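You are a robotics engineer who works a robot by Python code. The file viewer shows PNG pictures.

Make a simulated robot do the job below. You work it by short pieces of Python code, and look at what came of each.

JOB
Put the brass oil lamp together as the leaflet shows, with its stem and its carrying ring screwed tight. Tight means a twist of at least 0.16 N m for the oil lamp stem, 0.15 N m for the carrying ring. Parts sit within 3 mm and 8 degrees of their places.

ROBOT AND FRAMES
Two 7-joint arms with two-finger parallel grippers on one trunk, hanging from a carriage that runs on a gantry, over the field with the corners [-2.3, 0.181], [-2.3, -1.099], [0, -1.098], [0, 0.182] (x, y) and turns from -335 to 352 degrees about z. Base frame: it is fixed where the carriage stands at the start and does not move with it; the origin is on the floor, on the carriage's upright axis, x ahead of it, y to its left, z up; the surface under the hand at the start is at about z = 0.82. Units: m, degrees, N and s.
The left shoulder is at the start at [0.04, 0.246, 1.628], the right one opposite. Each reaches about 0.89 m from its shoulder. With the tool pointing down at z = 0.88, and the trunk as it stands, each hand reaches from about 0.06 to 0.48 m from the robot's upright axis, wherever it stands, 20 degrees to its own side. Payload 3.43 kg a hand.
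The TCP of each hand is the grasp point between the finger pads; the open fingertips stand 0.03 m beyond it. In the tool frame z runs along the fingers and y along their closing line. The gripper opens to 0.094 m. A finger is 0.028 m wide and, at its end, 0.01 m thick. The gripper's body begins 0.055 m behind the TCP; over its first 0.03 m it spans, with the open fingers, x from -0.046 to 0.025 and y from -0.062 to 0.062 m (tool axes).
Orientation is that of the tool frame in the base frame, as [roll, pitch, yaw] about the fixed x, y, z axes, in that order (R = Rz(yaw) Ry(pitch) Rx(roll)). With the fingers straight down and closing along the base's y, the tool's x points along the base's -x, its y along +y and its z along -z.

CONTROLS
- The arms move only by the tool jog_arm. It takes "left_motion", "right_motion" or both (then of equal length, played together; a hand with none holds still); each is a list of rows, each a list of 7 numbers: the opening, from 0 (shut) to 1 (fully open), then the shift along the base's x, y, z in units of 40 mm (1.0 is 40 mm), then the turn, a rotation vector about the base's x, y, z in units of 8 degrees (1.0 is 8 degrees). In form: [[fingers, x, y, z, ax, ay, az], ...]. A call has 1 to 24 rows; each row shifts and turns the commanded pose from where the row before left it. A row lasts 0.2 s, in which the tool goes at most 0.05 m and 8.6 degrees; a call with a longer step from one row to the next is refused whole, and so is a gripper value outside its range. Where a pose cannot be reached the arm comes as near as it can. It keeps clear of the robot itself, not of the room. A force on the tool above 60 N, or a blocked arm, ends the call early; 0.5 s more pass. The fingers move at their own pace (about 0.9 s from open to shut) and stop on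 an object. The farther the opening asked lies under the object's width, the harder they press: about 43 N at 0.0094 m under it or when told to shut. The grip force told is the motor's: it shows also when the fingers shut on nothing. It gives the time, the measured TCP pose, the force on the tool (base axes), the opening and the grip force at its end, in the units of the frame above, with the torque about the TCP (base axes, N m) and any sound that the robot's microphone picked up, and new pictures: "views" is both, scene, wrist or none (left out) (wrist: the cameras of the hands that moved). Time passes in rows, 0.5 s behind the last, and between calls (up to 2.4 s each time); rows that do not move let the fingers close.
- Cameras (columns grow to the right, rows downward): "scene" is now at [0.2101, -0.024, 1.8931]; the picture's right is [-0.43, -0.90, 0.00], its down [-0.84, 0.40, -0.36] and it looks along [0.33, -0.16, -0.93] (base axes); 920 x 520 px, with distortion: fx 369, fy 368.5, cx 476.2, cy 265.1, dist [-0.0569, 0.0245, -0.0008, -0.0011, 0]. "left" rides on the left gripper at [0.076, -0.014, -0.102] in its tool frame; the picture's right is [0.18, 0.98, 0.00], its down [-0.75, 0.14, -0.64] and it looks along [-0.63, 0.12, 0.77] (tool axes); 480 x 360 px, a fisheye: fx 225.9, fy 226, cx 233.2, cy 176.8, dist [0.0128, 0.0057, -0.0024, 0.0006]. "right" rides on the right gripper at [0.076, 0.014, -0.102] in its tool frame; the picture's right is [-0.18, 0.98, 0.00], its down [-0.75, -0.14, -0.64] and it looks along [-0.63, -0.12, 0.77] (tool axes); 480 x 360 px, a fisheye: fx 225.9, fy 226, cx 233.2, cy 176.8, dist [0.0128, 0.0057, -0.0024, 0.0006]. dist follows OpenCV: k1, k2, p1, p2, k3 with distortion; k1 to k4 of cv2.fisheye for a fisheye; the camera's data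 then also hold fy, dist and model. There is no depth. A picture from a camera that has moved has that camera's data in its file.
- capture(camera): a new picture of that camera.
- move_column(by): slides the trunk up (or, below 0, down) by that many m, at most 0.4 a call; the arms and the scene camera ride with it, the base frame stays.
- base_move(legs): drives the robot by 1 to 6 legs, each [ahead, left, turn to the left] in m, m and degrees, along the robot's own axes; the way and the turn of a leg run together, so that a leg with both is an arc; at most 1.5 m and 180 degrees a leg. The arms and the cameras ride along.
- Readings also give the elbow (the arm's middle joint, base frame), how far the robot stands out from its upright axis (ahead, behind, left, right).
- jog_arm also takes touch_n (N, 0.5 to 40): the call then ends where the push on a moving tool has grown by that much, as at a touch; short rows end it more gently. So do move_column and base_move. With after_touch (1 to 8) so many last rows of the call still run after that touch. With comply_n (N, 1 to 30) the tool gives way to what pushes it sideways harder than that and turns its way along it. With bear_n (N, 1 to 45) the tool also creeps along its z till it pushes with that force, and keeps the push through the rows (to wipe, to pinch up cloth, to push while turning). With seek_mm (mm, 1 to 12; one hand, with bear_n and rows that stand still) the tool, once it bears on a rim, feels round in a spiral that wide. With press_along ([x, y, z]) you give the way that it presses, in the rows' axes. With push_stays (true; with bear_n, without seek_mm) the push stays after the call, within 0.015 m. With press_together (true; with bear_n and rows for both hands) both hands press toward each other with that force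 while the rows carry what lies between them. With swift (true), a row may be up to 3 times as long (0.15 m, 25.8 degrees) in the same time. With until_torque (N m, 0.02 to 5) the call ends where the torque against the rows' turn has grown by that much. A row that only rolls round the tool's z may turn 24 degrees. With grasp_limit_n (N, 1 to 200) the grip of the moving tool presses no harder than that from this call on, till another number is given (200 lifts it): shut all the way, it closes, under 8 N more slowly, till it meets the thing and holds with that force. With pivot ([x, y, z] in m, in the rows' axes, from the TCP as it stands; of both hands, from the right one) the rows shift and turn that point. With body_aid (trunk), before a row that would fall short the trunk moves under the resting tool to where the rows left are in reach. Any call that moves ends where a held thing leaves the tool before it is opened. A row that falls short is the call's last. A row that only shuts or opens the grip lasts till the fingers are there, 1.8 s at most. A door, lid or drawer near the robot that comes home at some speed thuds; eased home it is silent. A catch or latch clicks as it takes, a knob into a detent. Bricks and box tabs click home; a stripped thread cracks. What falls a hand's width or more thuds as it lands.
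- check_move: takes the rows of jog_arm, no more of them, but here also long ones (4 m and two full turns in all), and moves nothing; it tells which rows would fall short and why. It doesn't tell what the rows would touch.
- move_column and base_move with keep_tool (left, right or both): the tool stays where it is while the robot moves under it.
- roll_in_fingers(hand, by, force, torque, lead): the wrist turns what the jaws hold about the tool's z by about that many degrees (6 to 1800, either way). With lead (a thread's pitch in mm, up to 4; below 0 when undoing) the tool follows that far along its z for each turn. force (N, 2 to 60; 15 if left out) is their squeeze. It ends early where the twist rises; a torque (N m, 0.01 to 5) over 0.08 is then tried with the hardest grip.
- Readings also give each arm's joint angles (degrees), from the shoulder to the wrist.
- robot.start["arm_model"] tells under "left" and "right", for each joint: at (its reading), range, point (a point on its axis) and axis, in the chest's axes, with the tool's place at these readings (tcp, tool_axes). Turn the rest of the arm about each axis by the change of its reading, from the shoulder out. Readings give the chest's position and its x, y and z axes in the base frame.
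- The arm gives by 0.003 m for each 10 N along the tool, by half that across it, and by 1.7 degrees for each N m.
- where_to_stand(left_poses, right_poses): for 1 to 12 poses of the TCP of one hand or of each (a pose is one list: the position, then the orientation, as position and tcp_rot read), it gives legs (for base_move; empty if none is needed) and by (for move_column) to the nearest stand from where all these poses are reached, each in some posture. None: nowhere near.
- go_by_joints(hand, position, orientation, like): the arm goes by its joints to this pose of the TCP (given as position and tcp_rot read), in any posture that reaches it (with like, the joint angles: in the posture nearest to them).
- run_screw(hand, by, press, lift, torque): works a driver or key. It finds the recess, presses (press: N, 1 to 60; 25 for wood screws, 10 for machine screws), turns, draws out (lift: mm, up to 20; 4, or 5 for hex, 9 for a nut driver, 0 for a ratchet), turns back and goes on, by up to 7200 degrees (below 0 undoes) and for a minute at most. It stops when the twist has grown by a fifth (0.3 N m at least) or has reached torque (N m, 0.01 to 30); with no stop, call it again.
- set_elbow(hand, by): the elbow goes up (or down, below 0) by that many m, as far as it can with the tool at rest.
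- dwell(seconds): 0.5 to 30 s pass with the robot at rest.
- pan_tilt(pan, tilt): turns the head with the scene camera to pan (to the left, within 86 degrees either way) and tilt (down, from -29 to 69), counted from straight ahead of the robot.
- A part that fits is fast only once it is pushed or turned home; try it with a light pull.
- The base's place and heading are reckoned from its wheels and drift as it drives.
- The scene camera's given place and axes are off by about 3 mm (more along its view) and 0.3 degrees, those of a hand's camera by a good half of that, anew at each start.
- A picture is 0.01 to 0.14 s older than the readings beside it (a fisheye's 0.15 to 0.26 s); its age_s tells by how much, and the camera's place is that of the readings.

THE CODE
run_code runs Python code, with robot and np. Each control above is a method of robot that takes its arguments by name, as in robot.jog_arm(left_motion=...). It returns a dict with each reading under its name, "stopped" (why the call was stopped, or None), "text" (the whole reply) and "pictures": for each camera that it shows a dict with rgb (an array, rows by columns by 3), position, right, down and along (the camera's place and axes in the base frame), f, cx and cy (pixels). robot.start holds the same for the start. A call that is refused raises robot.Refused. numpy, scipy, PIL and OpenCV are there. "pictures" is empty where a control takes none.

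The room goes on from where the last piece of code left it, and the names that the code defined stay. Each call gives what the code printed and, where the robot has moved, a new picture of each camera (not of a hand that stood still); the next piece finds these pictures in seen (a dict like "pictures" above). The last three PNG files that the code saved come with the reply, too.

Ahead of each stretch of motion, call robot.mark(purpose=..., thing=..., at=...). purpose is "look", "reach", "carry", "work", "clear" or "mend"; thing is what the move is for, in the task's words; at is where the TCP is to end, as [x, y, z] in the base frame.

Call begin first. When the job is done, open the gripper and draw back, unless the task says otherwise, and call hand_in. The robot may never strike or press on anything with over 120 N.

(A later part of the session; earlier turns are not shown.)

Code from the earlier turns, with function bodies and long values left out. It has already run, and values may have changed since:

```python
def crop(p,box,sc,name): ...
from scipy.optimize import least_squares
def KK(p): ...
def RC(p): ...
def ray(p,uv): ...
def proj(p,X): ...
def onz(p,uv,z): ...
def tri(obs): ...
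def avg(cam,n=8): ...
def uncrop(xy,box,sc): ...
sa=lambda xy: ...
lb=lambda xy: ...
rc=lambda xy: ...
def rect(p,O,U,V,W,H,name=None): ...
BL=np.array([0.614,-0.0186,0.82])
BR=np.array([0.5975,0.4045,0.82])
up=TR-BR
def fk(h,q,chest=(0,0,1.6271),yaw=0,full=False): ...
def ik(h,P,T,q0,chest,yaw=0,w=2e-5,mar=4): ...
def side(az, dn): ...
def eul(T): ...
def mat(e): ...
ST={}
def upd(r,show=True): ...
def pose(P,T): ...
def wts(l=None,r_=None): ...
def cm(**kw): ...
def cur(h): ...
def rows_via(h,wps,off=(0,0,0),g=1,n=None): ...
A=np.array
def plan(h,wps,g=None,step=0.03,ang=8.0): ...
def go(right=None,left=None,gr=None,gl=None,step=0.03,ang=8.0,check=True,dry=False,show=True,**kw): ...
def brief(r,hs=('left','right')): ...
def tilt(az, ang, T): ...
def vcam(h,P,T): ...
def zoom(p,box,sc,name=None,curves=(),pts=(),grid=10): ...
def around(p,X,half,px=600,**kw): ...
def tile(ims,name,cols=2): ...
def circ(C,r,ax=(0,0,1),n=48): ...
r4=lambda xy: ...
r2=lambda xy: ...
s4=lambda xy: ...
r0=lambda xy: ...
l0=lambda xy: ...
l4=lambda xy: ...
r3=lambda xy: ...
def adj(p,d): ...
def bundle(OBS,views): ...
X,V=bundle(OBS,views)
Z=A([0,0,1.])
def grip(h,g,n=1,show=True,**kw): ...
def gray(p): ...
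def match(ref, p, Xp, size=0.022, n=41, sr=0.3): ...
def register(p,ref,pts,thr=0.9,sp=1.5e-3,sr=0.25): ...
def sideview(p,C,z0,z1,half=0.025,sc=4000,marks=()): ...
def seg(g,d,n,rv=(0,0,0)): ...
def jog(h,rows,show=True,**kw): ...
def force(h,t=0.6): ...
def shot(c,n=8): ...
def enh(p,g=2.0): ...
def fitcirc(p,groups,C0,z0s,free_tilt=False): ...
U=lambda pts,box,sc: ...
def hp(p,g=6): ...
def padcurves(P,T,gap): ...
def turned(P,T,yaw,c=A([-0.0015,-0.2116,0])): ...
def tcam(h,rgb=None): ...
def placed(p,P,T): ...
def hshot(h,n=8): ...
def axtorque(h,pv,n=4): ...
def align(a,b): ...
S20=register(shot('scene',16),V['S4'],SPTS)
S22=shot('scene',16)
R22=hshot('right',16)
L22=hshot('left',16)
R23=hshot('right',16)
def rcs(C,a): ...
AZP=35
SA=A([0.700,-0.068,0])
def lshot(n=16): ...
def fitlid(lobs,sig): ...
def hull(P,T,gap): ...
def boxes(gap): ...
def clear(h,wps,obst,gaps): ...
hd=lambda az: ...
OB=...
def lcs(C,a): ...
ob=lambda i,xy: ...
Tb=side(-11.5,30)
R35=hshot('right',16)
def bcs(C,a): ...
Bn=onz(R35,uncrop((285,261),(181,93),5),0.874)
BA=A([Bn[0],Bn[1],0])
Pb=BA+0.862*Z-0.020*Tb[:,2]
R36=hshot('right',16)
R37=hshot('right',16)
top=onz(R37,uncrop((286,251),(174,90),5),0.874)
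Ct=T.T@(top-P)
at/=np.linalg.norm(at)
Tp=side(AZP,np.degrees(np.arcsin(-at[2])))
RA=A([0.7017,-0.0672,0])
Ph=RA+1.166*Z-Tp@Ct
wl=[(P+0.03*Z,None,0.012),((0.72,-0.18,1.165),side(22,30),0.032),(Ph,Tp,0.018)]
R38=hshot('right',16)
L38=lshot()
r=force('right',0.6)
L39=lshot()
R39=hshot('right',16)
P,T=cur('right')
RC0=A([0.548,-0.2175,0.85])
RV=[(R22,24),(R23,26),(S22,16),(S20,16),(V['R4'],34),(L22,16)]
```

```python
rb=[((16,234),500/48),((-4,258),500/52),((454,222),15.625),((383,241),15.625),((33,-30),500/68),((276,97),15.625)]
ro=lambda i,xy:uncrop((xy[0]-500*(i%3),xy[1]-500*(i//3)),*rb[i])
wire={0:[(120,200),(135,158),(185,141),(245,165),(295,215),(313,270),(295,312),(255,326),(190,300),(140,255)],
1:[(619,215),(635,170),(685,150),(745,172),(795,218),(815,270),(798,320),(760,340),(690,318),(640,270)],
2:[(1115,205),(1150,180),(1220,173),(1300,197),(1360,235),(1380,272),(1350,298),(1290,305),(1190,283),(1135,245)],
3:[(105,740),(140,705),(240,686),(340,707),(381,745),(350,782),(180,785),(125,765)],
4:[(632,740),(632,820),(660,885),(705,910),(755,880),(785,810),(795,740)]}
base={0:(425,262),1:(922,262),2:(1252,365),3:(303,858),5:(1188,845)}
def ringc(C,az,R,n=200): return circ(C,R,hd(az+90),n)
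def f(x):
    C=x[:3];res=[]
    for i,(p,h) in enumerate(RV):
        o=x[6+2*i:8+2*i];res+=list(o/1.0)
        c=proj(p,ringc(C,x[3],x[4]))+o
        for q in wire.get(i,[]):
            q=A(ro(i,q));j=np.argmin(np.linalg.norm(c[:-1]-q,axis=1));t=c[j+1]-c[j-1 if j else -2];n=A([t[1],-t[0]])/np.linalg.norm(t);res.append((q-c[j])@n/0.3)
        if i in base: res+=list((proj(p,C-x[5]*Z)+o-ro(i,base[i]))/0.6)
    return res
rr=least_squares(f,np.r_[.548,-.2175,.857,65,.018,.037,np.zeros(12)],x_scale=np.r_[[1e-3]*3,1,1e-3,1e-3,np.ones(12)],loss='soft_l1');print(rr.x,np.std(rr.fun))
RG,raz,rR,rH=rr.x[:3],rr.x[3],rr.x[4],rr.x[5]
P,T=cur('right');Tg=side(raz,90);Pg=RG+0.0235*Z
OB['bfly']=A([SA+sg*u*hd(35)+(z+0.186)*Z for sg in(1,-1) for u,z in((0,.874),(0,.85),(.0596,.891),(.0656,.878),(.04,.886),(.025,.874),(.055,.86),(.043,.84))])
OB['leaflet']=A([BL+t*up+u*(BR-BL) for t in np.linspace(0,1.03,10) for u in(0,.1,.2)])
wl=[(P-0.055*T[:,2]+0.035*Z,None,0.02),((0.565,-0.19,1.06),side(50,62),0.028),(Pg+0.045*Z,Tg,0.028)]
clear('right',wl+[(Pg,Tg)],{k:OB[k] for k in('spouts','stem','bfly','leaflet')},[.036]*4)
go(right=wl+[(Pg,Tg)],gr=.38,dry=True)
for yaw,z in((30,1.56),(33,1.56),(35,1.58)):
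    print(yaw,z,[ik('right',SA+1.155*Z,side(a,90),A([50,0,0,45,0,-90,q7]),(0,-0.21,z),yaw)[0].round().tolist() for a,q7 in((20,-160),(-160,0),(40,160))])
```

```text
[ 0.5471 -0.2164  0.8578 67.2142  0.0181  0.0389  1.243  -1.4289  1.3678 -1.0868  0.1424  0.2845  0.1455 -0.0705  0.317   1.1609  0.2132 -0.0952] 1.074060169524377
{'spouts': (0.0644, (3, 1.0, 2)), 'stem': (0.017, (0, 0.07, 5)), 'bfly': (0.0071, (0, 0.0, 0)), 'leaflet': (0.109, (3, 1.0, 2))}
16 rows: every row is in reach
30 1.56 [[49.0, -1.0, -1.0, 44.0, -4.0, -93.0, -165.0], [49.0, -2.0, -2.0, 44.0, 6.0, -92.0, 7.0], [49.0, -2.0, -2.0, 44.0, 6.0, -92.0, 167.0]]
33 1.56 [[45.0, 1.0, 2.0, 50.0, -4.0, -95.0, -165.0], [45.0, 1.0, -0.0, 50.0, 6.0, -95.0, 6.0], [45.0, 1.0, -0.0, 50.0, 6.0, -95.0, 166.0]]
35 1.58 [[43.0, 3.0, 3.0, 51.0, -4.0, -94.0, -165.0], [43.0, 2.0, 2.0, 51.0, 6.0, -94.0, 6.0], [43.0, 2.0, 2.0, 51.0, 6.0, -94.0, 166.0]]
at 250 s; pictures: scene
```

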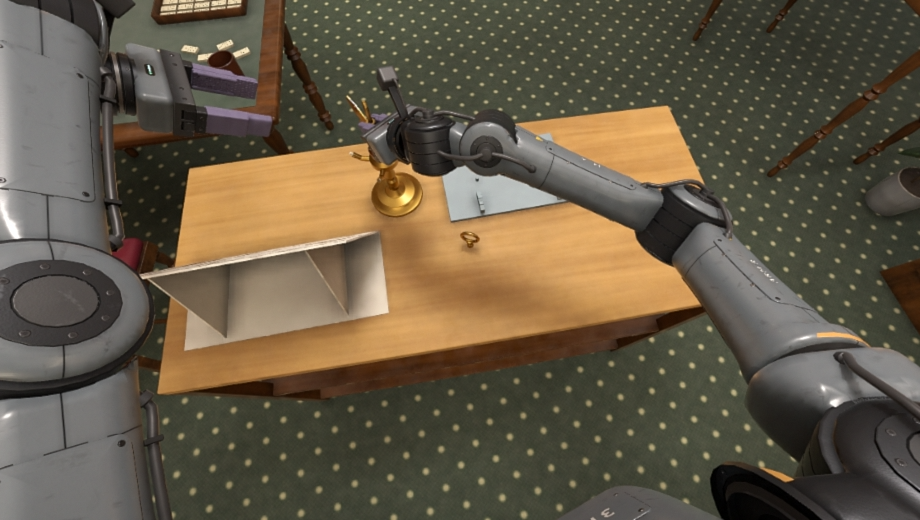

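```python
robot.mark(purpose='clear',thing='butterfly screen',at=A(wl[0][0]).round(4).tolist())
grip('right',0.38,show=False)
robot.mark(purpose='reach',thing='carrying ring',at=Pg.round(4).tolist())
r=go(right=wl)
force('right',0.9)
R40=hshot('right',16);L40=lshot();S40=shot('scene',16)
def gcs(C,az): return [ringc(C,az,rR,48),circ(C-rH*Z,0.0075)]
tile([around(enh(R40,1.3),RG,55,px=600,curves=c) for c in ((),gcs(RG,raz))],'a.png')
tile([sideview(p,SA,0.88,1.14,half=0.08,sc=3500) for p in (L40,S40)],'b.png',4)
```

```text
clock: 253.7
right_position: [0.5473, -0.2166, 0.9258]
right_tcp_rot: [179.7, 0.2, 67.1]
right_wrist_force: [0.3, -0.7, 0.4]
right_moment: [0.0, -0.02, -0.02]
right_finger_gap: 0.0353
right_gripper_force: 0.1
right_joint angles: [84.1, 26.8, -101.1, 83.0, -76.0, -3.8, -84.8]
right_elbow: [0.4427, -0.4701, 1.2617]
right joints allow a turn about the tool's z of: [260.0, -110.0]
chest position: [-0.0012, -0.2108, 1.303]
stops so far: 1
stopped: None
right [0.5473, -0.2168, 0.926] [0.16, -0.07, 0.07] [0.01, 0.01, -0.01]
box [178, 62, 288, 172] sc 5.454545454545454
box [178, 62, 288, 172] sc 5.454545454545454
right = [-0.94  -0.341  0.   ] W 561
right = [ 0.21  -0.978  0.   ] W 561
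at 255 s; pictures: scene, right, a.png, b.png
```

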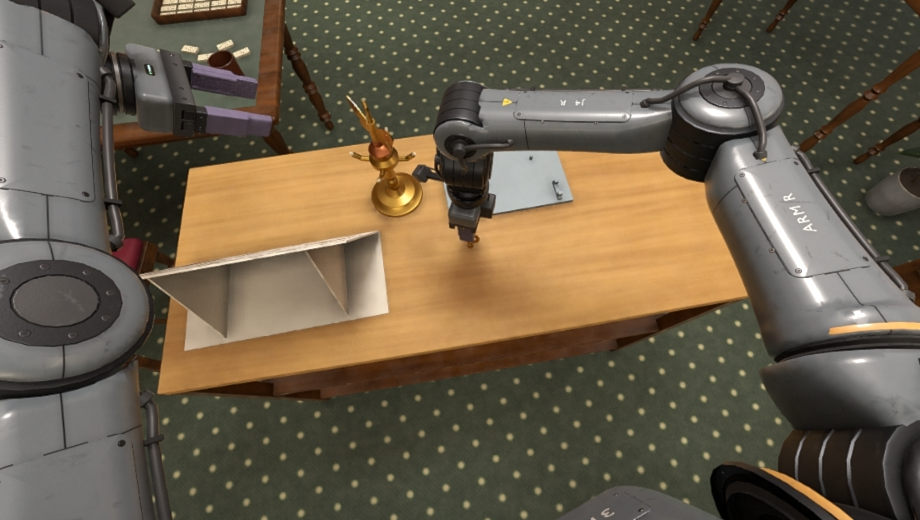

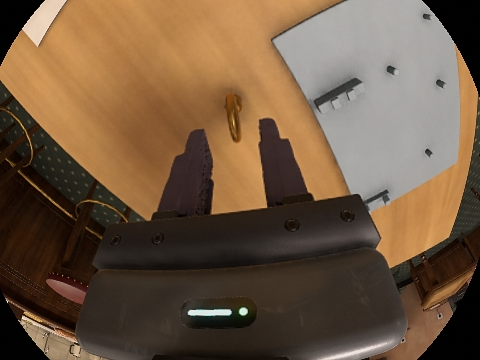

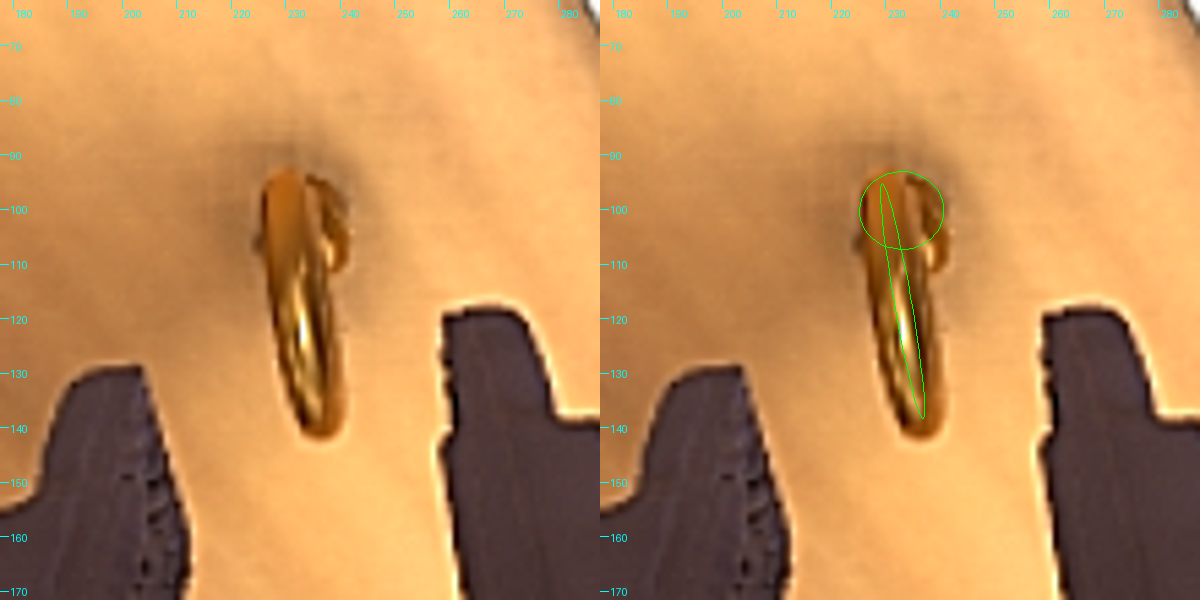

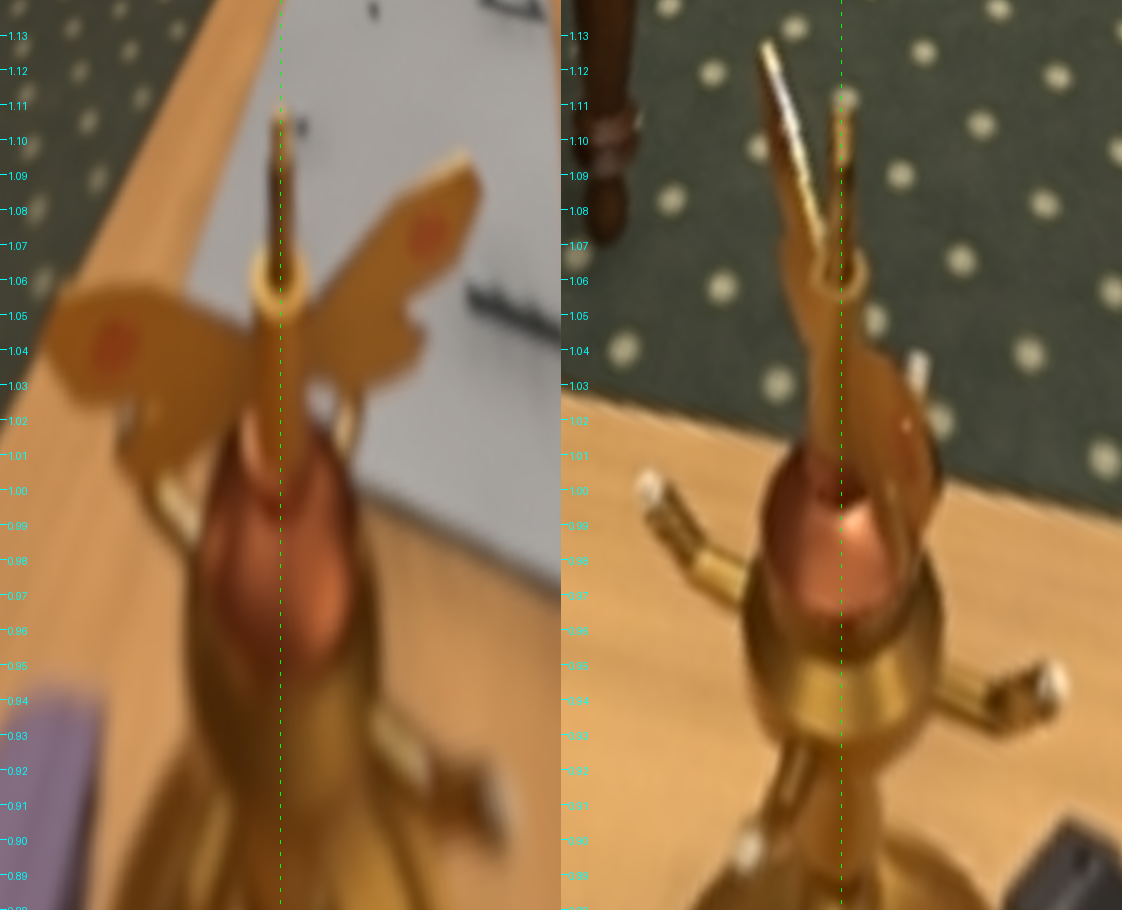

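```python
P,T=cur('right')
e1=onz(R40,uncrop((286,186),(178,62),600/110),RG[2]-0.004);e2=onz(R40,uncrop((321,420),(178,62),600/110),RG[2]+0.009)
d=e1-e2;azn=np.degrees(np.arctan2(d[1],d[0]));print(e1,e2,azn)
RG2=RG+T[:,1]*(((e1+e2)/2-RG)@T[:,1])-0.0003*T[:,0];Tg=side((azn*2+raz)/3,90);Pg=RG2+0.0238*Z
r=go(right=[(Pg,Tg,0.010)],gr=0.22,show=False)
force('right',0.6)
R41=hshot('right',16);L41=lshot();S41=shot('scene',16);P,T=cur('right');print(T.T@(RG2-P))
fin=[A([P+T@A([x,sg*.0103,z]) for x,z in[(.014,0),(.014,.03),(-.014,.03),(-.014,0)]]) for sg in(1,-1)]
tile([around(enh(R41,1.5),RG2,55,px=600,curves=gcs(RG2,azn)),around(enh(S41,1.3),RG2,25,px=600)],'a.png')
```

```text
[ 0.5544 -0.2007  0.8538] [ 0.5406 -0.2309  0.8668] 65.51995318850865
right [0.5469, -0.2156, 0.8815] [-0.22, -0.07, -0.2] [0.01, 0.03, 0.03]
[-0.0009  0.0008  0.0237]
box [181, 92, 291, 202] sc 5.454545454545454
box [444, 212, 494, 262] sc 12.0
at 257 s; pictures: scene, right, a.png
```

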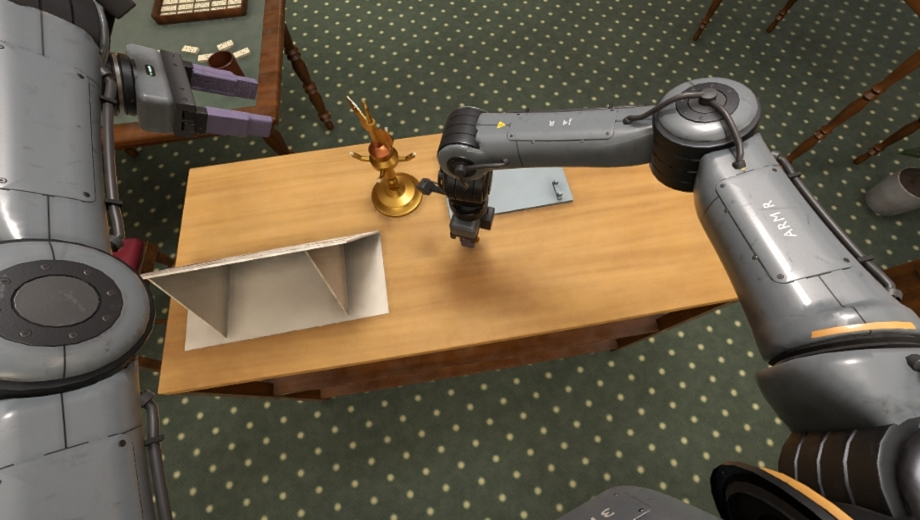

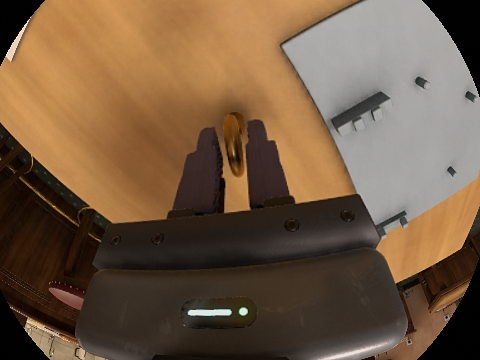

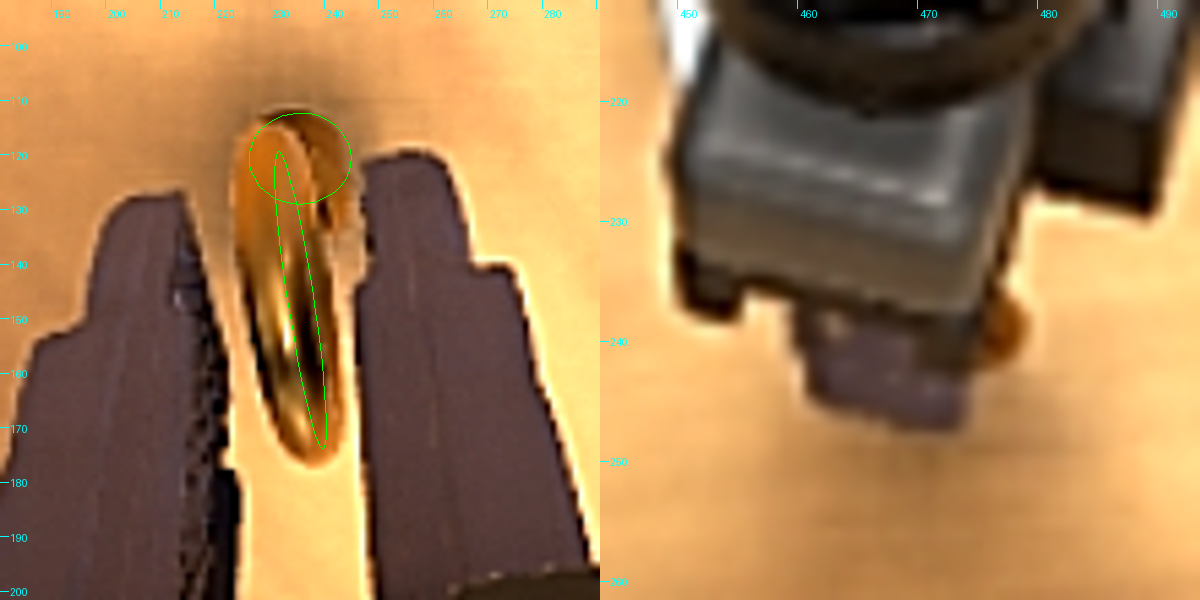

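```python
r=grip('right',0.0,grasp_limit_n=200)
assert 0.004<ST['right_finger_gap']<0.012
robot.mark(purpose='carry',thing='carrying ring',at=[0.701,-0.067,1.162])
r=upd(robot.move_column(by=0.29),False);brief(r,['right'])
force('right',0.6)
R42=hshot('right',16);S42=shot('scene',16);P,T=cur('right')
tile([zoom(enh(p,1.6),(195,95,275,185),7) for p in (R41,R42)],'a.png')
for dy in (22,29):
    wl=[turned(P,T,-dy/2),turned(P,T,-dy),turned(SA+1.19*Z,side(90,90),-dy),turned(SA+1.16*Z,side(90,90),-dy)]+[turned(SA+1.16*Z,side(90-40*k,90),-dy) for k in range(1,10)]
    print(dy,ik('right',SA+1.16*Z,side(90,90),A(ST['right_joint angles']),(0,-0.21,1.593),16+dy));cm(right_motion=rows_via('right',wl,g=0))
```

```text
clock: 257.7
right_position: [0.5469, -0.2156, 0.8815]
right_tcp_rot: [-179.8, 0.1, 65.8]
right_wrist_force: [0.8, 1.1, 0.0]
right_mean force: [0.21, 0.15, -0.16]
right_moment: [-0.01, 0.04, 0.0]
right_finger_gap: 0.0074
right_gripper_force: 43.1
right_joint angles: [81.9, 25.0, -106.0, 79.1, -69.6, -3.4, -85.2]
right_elbow: [0.4405, -0.4618, 1.2507]
right joints allow a turn about the tool's z of: [260.0, -100.0]
chest position: [-0.0012, -0.2105, 1.3046]
stops so far: 1
stopped: None
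clock: 262.1
right_position: [0.5463, -0.2164, 1.1711]
right_tcp_rot: [-179.8, 0.0, 65.8]
right_wrist_force: [0.5, -0.2, -0.4]
right_moment: [-0.02, 0.01, 0.02]
right_finger_gap: 0.0074
right_gripper_force: 43.0
right_joint angles: [81.9, 24.9, -106.0, 79.0, -69.6, -3.4, -85.3]
right_elbow: [0.4395, -0.4595, 1.5404]
chest position: [-0.0013, -0.2103, 1.5936]
stops so far: 1
stopped: None
right [0.5462, -0.2165, 1.1714] [-0.05, -0.4, -0.98] [0.0, 0.06, -0.01]
22 (array([  83.7379,   17.9333, -127.0773,   37.5588,  -59.0142,   25.6662, -113.1335]), np.float64(3.545261935617534e-05))
right hand would fall short: row 12, 13 (row 12: joint 7 at its end (1 is at the shoulder); short by 0.002 m and 8.0 degrees; another posture of the arm reaches the last pose; with body_aid the robot looks for a place from which the rows are in reach)
--
29 (array([  83.2527,   34.2501, -115.8789,   51.1847,  -62.7629,   13.4986, -113.4858]), np.float64(1.3937152160772914e-05))
every row is in reach
--
at 263 s; pictures: scene, right, left, a.png
```

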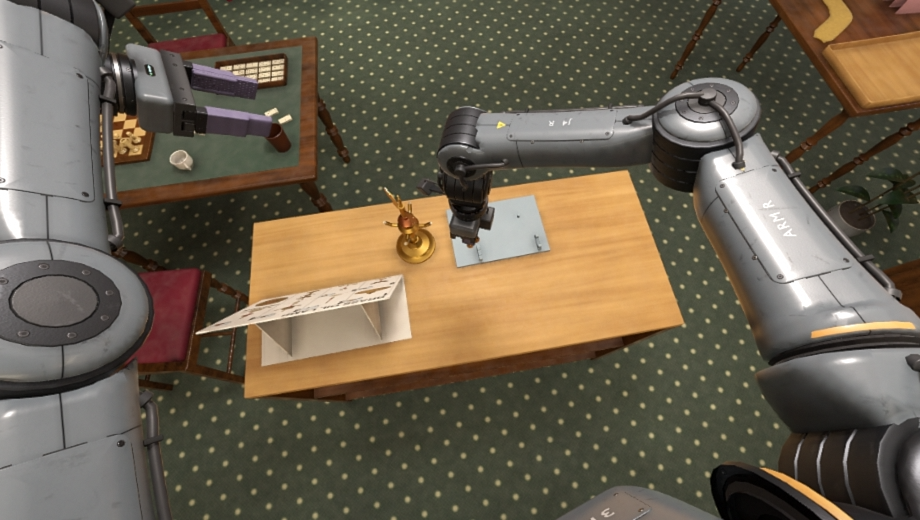

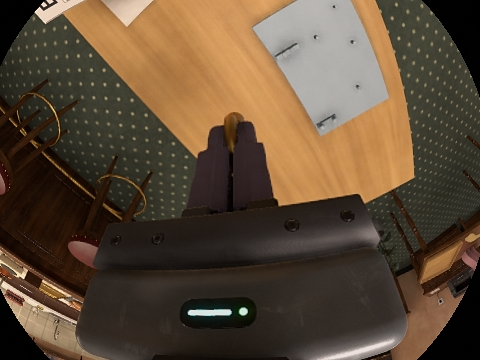

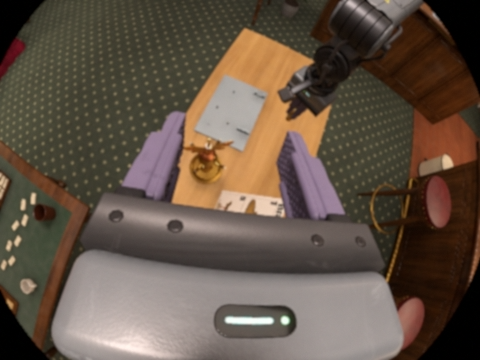

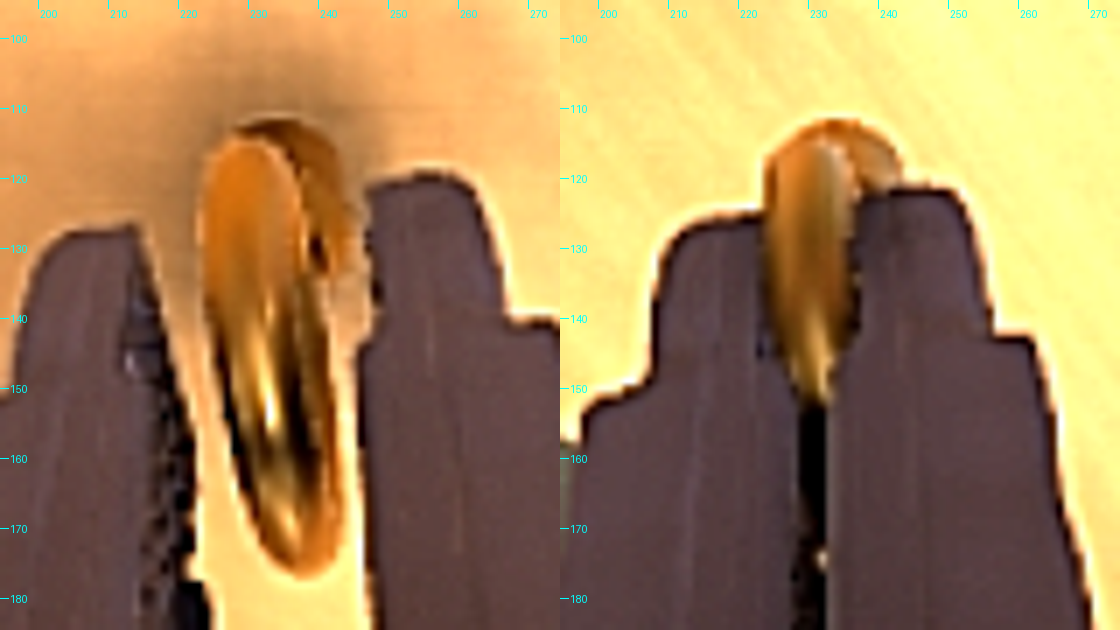

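```python
r=upd(robot.base_move(legs=[[0,0,29]],keep_tool='right'),False);brief(r);print(r['robot x, y, heading'])
assert r['robot x, y, heading'][2]>42
Tt=side(95,90)
r=go(right=[(SA+1.202*Z,Tt,0.022)])
force('right',1.0)
R43=hshot('right',16);S43=shot('scene',16);L43=hshot('left',16);P,T=cur('right')
tile([zoom(enh(R43,1.5),(195,60,275,140),8,pts=[SA+1.1055*Z]),around(enh(S43,1.3),SA+1.11*Z,30,px=640)],'a.png')
tile([sideview(enh(p,1.3),SA,1.02,1.22,half=0.03,sc=4000) for p in (L43,S43,R43)],'b.png',4)
```

```text
clock: 267.3
left_position: [0.4115, 0.349, 1.488]
left_tcp_rot: [-180.0, -52.1, -42.7]
left_wrist_force: [0.2, -0.2, -0.5]
left_moment: [0.03, -0.02, 0.0]
left_finger_gap: 0.0656
left_gripper_force: 0.1
left_joint angles: [90.7, -8.1, 34.7, 11.0, 80.1, -107.0, 19.5]
left_elbow: [0.1139, 0.2101, 1.6236]
right_position: [0.547, -0.2173, 1.1728]
right_tcp_rot: [-179.7, -0.4, 65.8]
right_wrist_force: [-0.5, -0.4, -0.2]
right_moment: [0.0, -0.01, 0.01]
right_finger_gap: 0.0074
right_gripper_force: 43.0
right_joint angles: [79.6, 70.2, -106.8, 108.7, -65.2, -11.5, -74.3]
right_elbow: [0.5164, -0.477, 1.5598]
chest position: [-0.0014, -0.2104, 1.5935]
stops so far: 1
stopped: None
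[-0.0007, -0.2109, 45.1]
clock: 269.9
right_position: [0.7004, -0.0668, 1.1995]
right_tcp_rot: [179.7, 0.1, 95.0]
right_wrist_force: [-0.5, 0.4, -0.2]
right_moment: [0.0, 0.01, 0.01]
right_finger_gap: 0.0074
right_gripper_force: 43.0
right_joint angles: [85.6, 37.2, -110.5, 54.9, -68.7, 9.9, -119.7]
right_elbow: [0.5317, -0.2824, 1.5622]
right joints allow a turn about the tool's z of: [300.0, -70.0]
chest position: [-0.0021, -0.2123, 1.5959]
stops so far: 1
stopped: None
right [0.7005, -0.0672, 1.1993] [0.39, 0.16, -0.6] [0.0, 0.03, 0.04]
box [517, 152, 577, 212] sc 10.666666666666666
right = [-0.828 -0.56   0.   ] W 241
right = [ 0.016 -1.     0.   ] W 241
right = [-0.996  0.087  0.   ] W 241
at 271 s; pictures: scene, right, left, a.png, b.png
```

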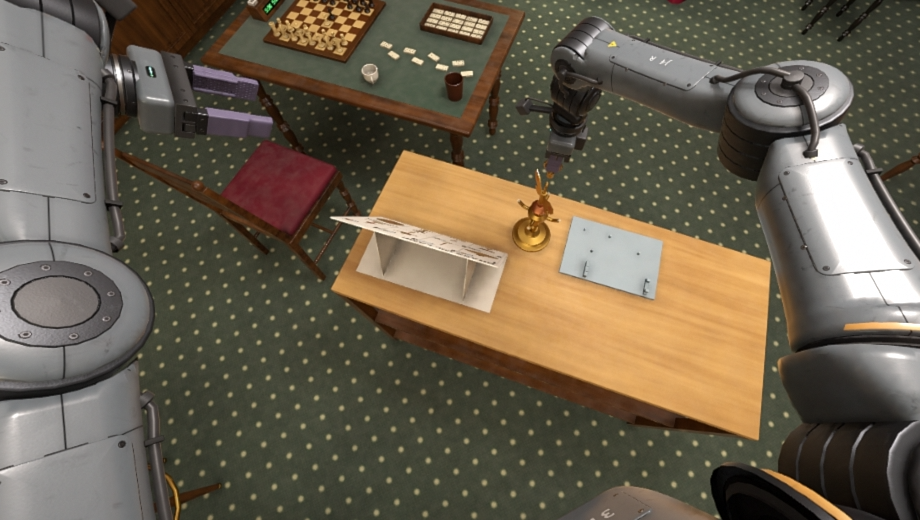

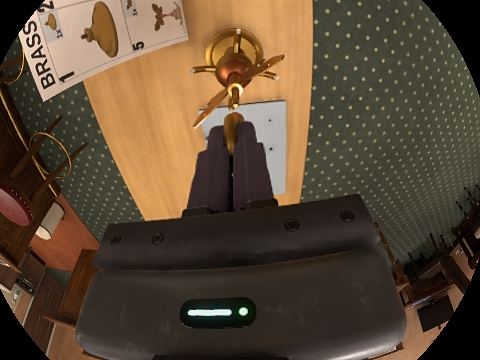

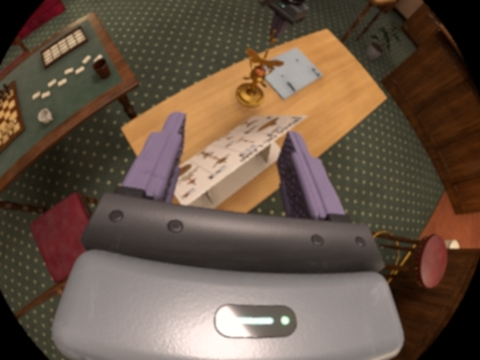

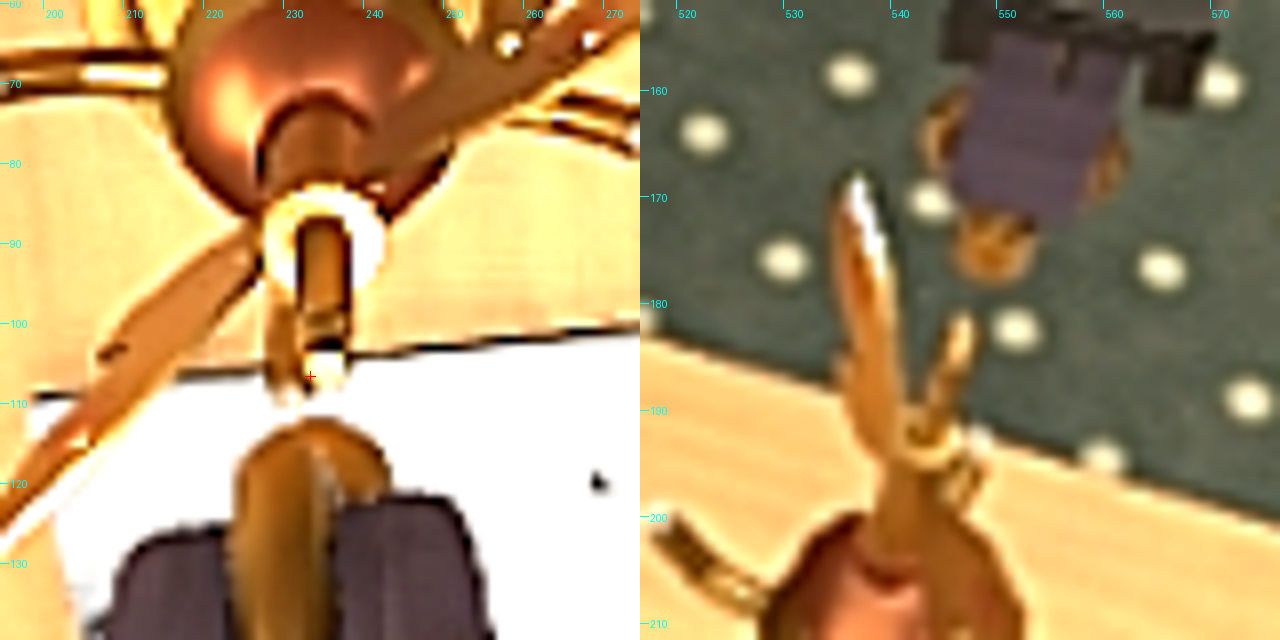

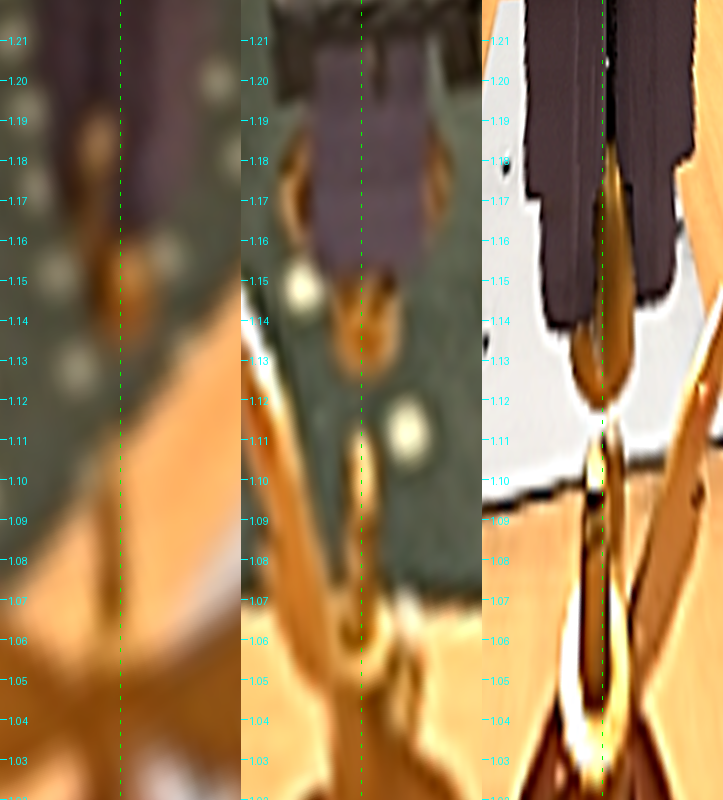

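```python
r=jog('right',seg(0,(0.0015,0.0008,-0.024),5)+seg(0,(0,0,-0.021),17),touch_n=4)
force('right',0.7)
R44=hshot('right',16);S44=shot('scene',16);L44=hshot('left',16);P,T=cur('right');print('socket bottom',P[2]-0.0615)
tile([sideview(enh(p,1.3),SA,1.02,1.22,half=0.03,sc=4000) for p in (L44,S44,R44)],'b.png',4)
```

```text
clock: 275.1
right_position: [0.7011, -0.0686, 1.1615]
right_tcp_rot: [179.8, 0.1, 94.9]
right_wrist_force: [0.8, -0.6, -0.8]
right_moment: [-0.03, 0.06, 0.0]
right_finger_gap: 0.0074
right_gripper_force: 43.1
right_joint angles: [81.3, 34.1, -111.5, 48.8, -65.0, 11.3, -121.3]
right_elbow: [0.5259, -0.2686, 1.5369]
right joints allow a turn about the tool's z of: [320.0, -70.0]
chest position: [-0.0019, -0.2122, 1.5959]
stops so far: 1
stopped in row 19 (right hand): the force on the tool changed by as much as was asked; the commanded pose now lies on the row's line, as far along as the tool got
stopped: stopped in row 19 (right hand): the force on the tool changed by as much as was asked; the commanded pose now lies on the row's line, as far along as the tool got
right [0.7011, -0.0684, 1.1615] [0.77, -0.91, -0.11] [-0.01, 0.04, 0.01]
socket bottom 1.1
right = [-0.828 -0.56   0.   ] W 241
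right = [ 0.016 -1.     0.   ] W 241
right = [-0.995  0.096  0.   ] W 241
at 276 s; pictures: scene, right, b.png
```

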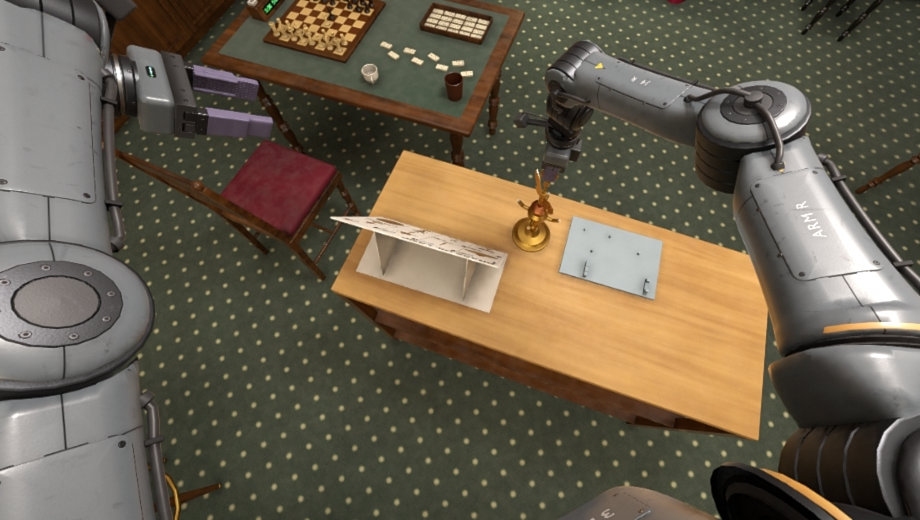

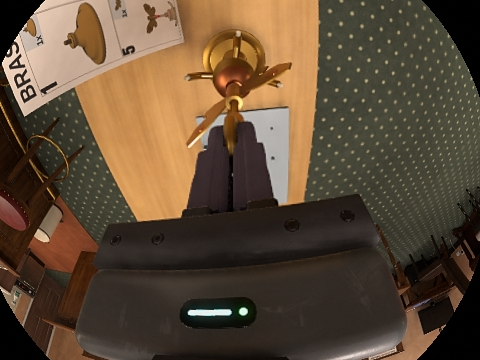

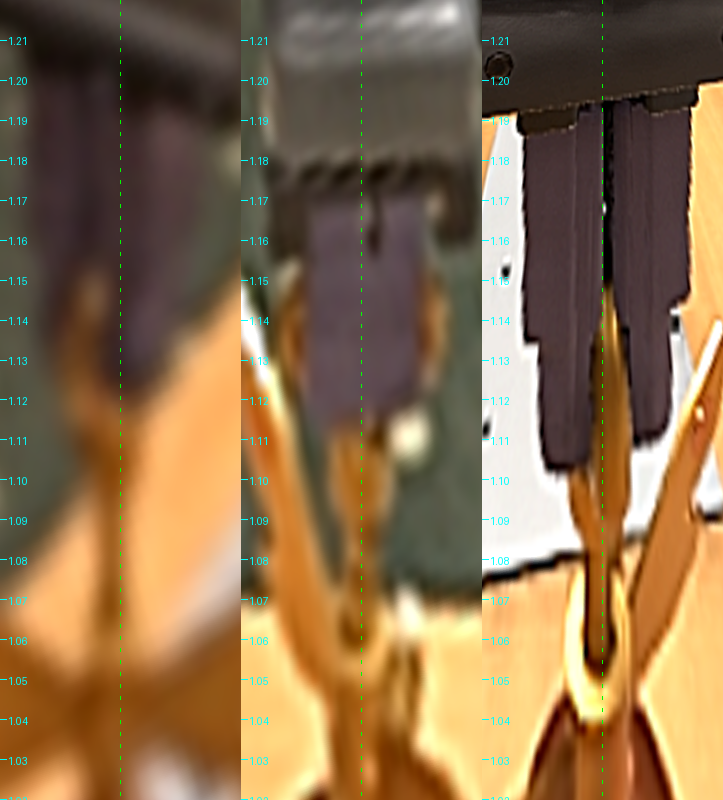

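```python
robot.mark(purpose='work',thing='carrying ring',at=[0.701,-0.068,1.156])
cm(right_motion=seg(0,(0,0,0),6,rv=(0,0,-300))+seg(0.6,(0,0,0),8,rv=(0,0,360))+seg(0,(0,0,0),8,rv=(0,0,-360)))
r=jog('right',seg(0,(0,0,0),18,rv=(0,0,-300)),bear_n=3,until_torque=0.12)
force('right',0.5)
R45=hshot('right',16);S45=shot('scene',16);L45=hshot('left',16);P,T=cur('right');print('socket bottom',P[2]-0.0615)
tile([sideview(enh(p,1.3),SA,1.02,1.22,half=0.03,sc=4000) for p in (L45,S45,R45)],'b.png',4)
```

```text
every row is in reach
--
clock: 279.9
right_position: [0.702, -0.0673, 1.161]
right_tcp_rot: [-179.8, 0.1, 155.0]
right_wrist_force: [0.2, -2.1, 0.9]
right_moment: [0.03, -0.03, 0.02]
right_finger_gap: 0.0074
right_gripper_force: 42.9
right_joint angles: [60.2, 30.4, -45.6, 34.5, -82.3, -36.7, 151.7]
right_elbow: [0.5006, -0.2679, 1.4651]
right joints allow a turn about the tool's z of: [200.0, -360.0]
chest position: [-0.0019, -0.2124, 1.5959]
stops so far: 1
stopped: None
right [0.702, -0.0673, 1.161] [0.37, -2.02, 0.79] [-0.02, -0.06, -0.04]
socket bottom 1.0995
right = [-0.828 -0.56   0.   ] W 241
right = [ 0.016 -1.     0.   ] W 241
right = [-0.591 -0.807  0.   ] W 241
at 280 s; pictures: scene, right, b.png
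```

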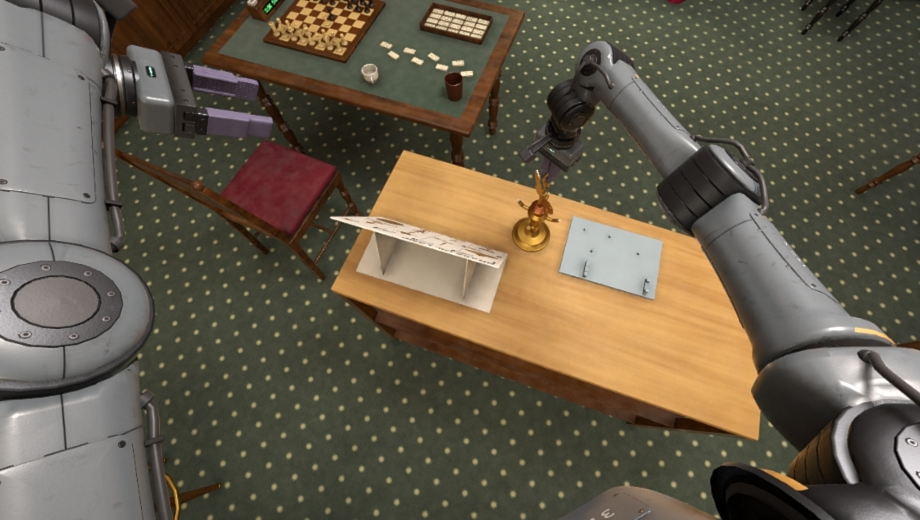

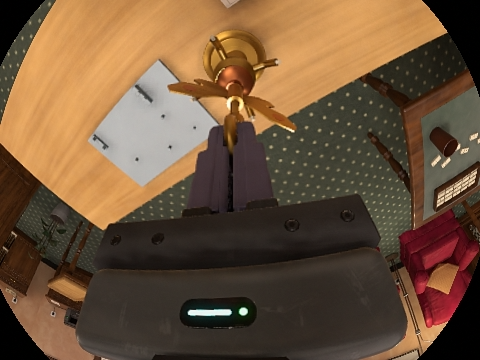

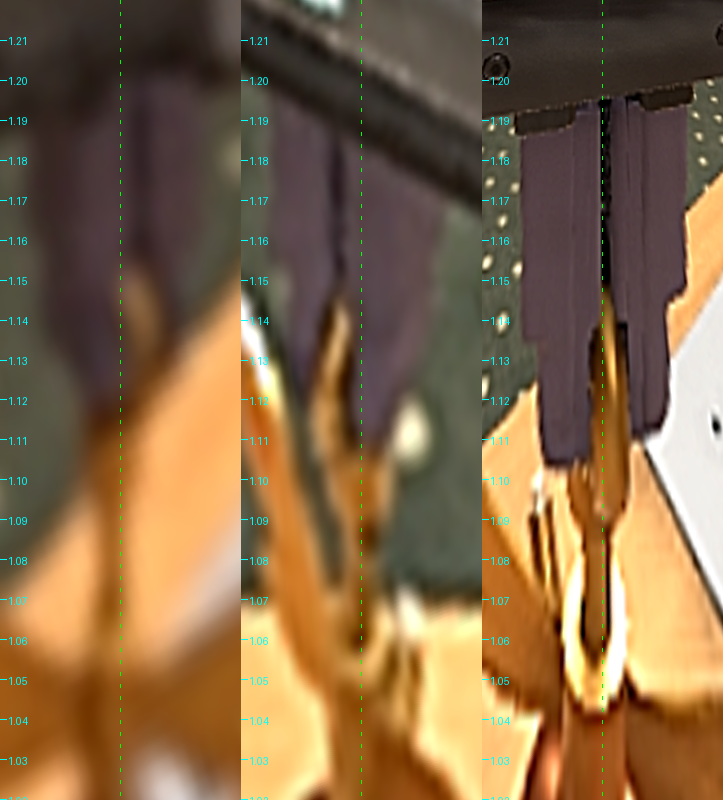

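```python
def back(d=(0,0,0)):
    return jog('right',seg(0.62,(0,0,0),1)+seg(0.62,(0,0,0),16,rv=(0,0,360))+(seg(0.62,d,1) if np.any(d) else []),show=False)
r=back((0.0001,-0.0007,0));brief(r,['right'])
force('right',0.5)
R46=hshot('right',16);S46=shot('scene',16);P,T=cur('right')
tile([zoom(enh(R46,1.5),(180,60,290,190),6,curves=[ringc(P-0.0237*Z,155,rR)]),sideview(enh(S46,1.3),SA,1.02,1.22,half=0.04,sc=4000)],'a.png')
```

```text
clock: 285.2
right_position: [0.7013, -0.0679, 1.1599]
right_tcp_rot: [180.0, 0.2, 155.1]
right_wrist_force: [0.0, 0.5, -0.1]
right_moment: [0.01, 0.0, 0.02]
right_finger_gap: 0.0578
right_gripper_force: 0.0
right_joint angles: [86.4, 32.6, -125.3, 52.4, -57.3, 19.0, -173.7]
right_elbow: [0.5206, -0.2574, 1.5572]
right joints allow a turn about the tool's z of: [360.0, -10.0]
chest position: [-0.002, -0.2122, 1.5958]
stops so far: 1
stopped: None
right [0.7012, -0.068, 1.1598] [-0.59, 0.07, 0.04] [-0.04, -0.02, -0.01]
right = [ 0.016 -1.     0.   ] W 321
at 286 s; pictures: scene, right, a.png
```

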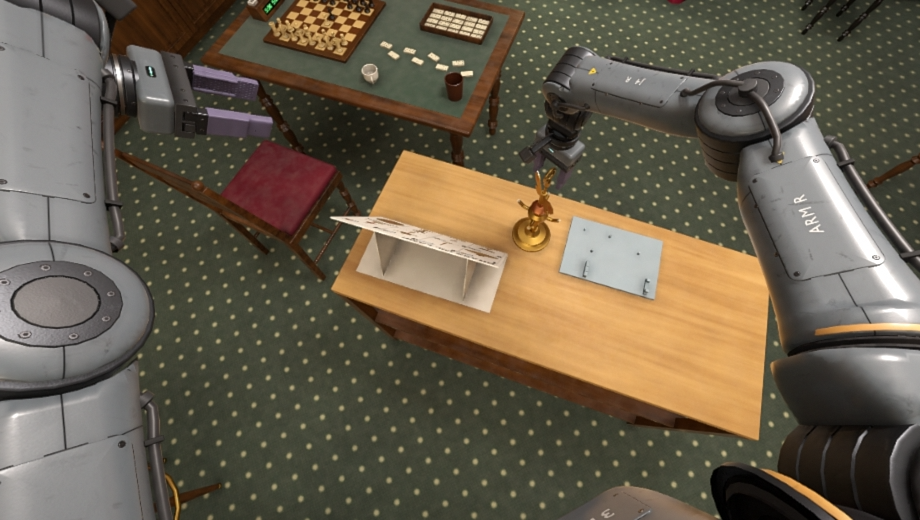

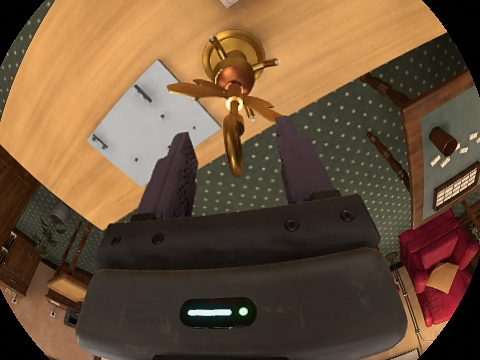

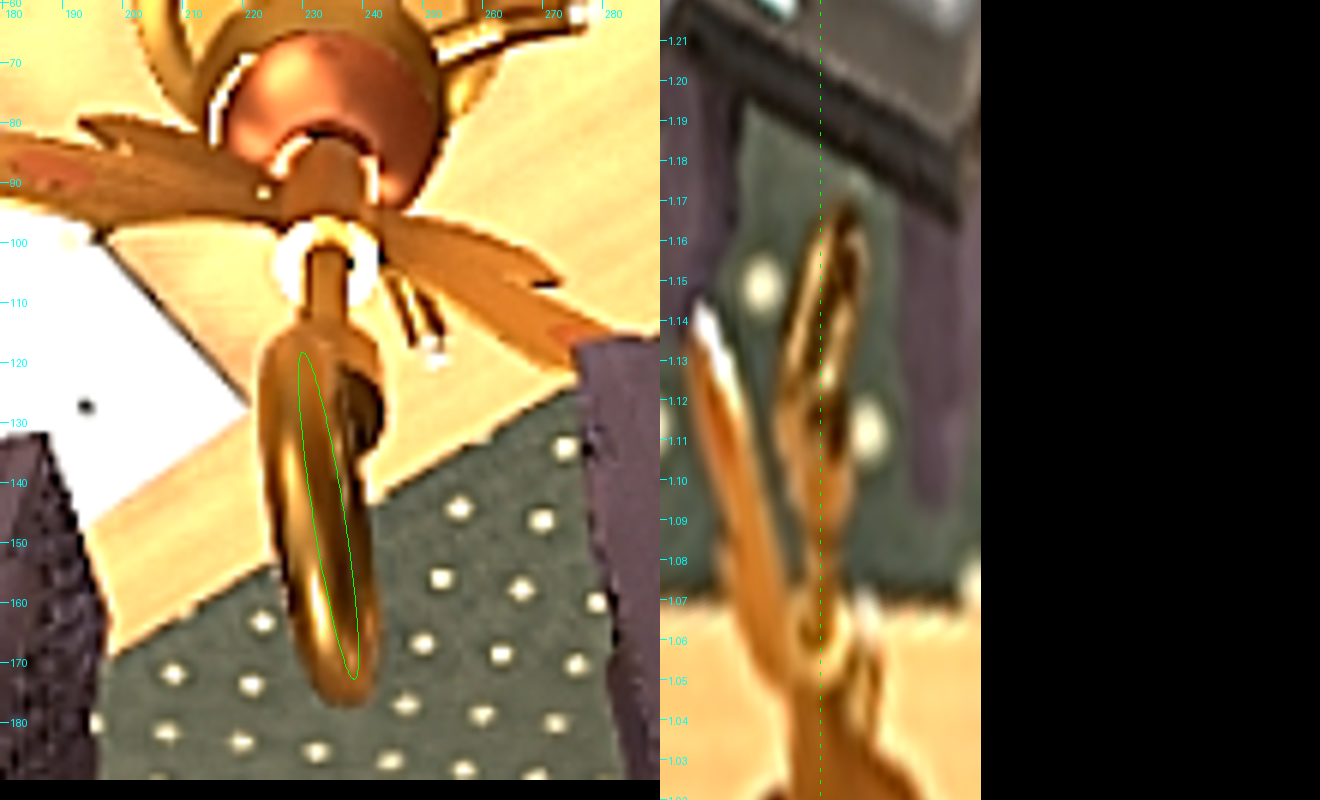

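```python
def stroke(n):
    r=grip('right',0.0,show=False);assert 0.005<r['right_finger_gap']<0.010,r['text']
    r=jog('right',seg(0,(0,0,0),n,rv=(0,0,-360)),bear_n=3,until_torque=0.11,show=False)
    print(r['right_position'],r['right_tcp_rot'],r['right_wrist_force'],r['right_moment'],r['right_joint angles'],r['stopped'],[l for l in r['text'].split('\n') if 'sound' in l or 'reach' in l or 'heard' in l]);return r
for k in range(3):
    r=stroke(20)
    if r['stopped'] or 'out of reach' in r['text']: break
    r=back()
    if r['stopped'] or 'out of reach' in r['text']: print(r['text']);break
force('right',0.5)
R47=hshot('right',16);S47=shot('scene',16);P,T=cur('right')
tile([zoom(enh(R47,1.5),(180,60,290,190),6,curves=[ringc(P-0.0237*Z,155,rR)]),sideview(enh(S47,1.3),SA,1.02,1.22,half=0.04,sc=4000)],'a.png')
```

```text
[0.7016, -0.068, 1.1594] [-179.9, 0.0, 154.9] [-1.4, 0.0, 3.6] [-0.02, 0.01, 0.03] [59.5, 30.3, -43.8, 34.6, -82.1, -38.0, 150.9] None []
[0.7017, -0.0676, 1.1571] [-180.0, -0.1, 154.9] [-1.4, 0.2, 2.9] [0.0, 0.03, 0.04] [59.3, 30.2, -43.5, 34.2, -81.8, -38.0, 150.4] None []
[0.7003, -0.0683, 1.1555] [-179.9, 0.0, 154.8] [-0.2, 1.0, 1.0] [0.0, -0.02, 0.0] [59.2, 30.2, -43.3, 34.4, -81.8, -38.3, 150.6] None []
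right [0.7001, -0.0683, 1.1552] [-0.06, 0.34, 0.25] [-0.01, -0.02, 0.01]
right = [ 0.016 -1.     0.   ] W 321
at 317 s; pictures: scene, right, a.png
```

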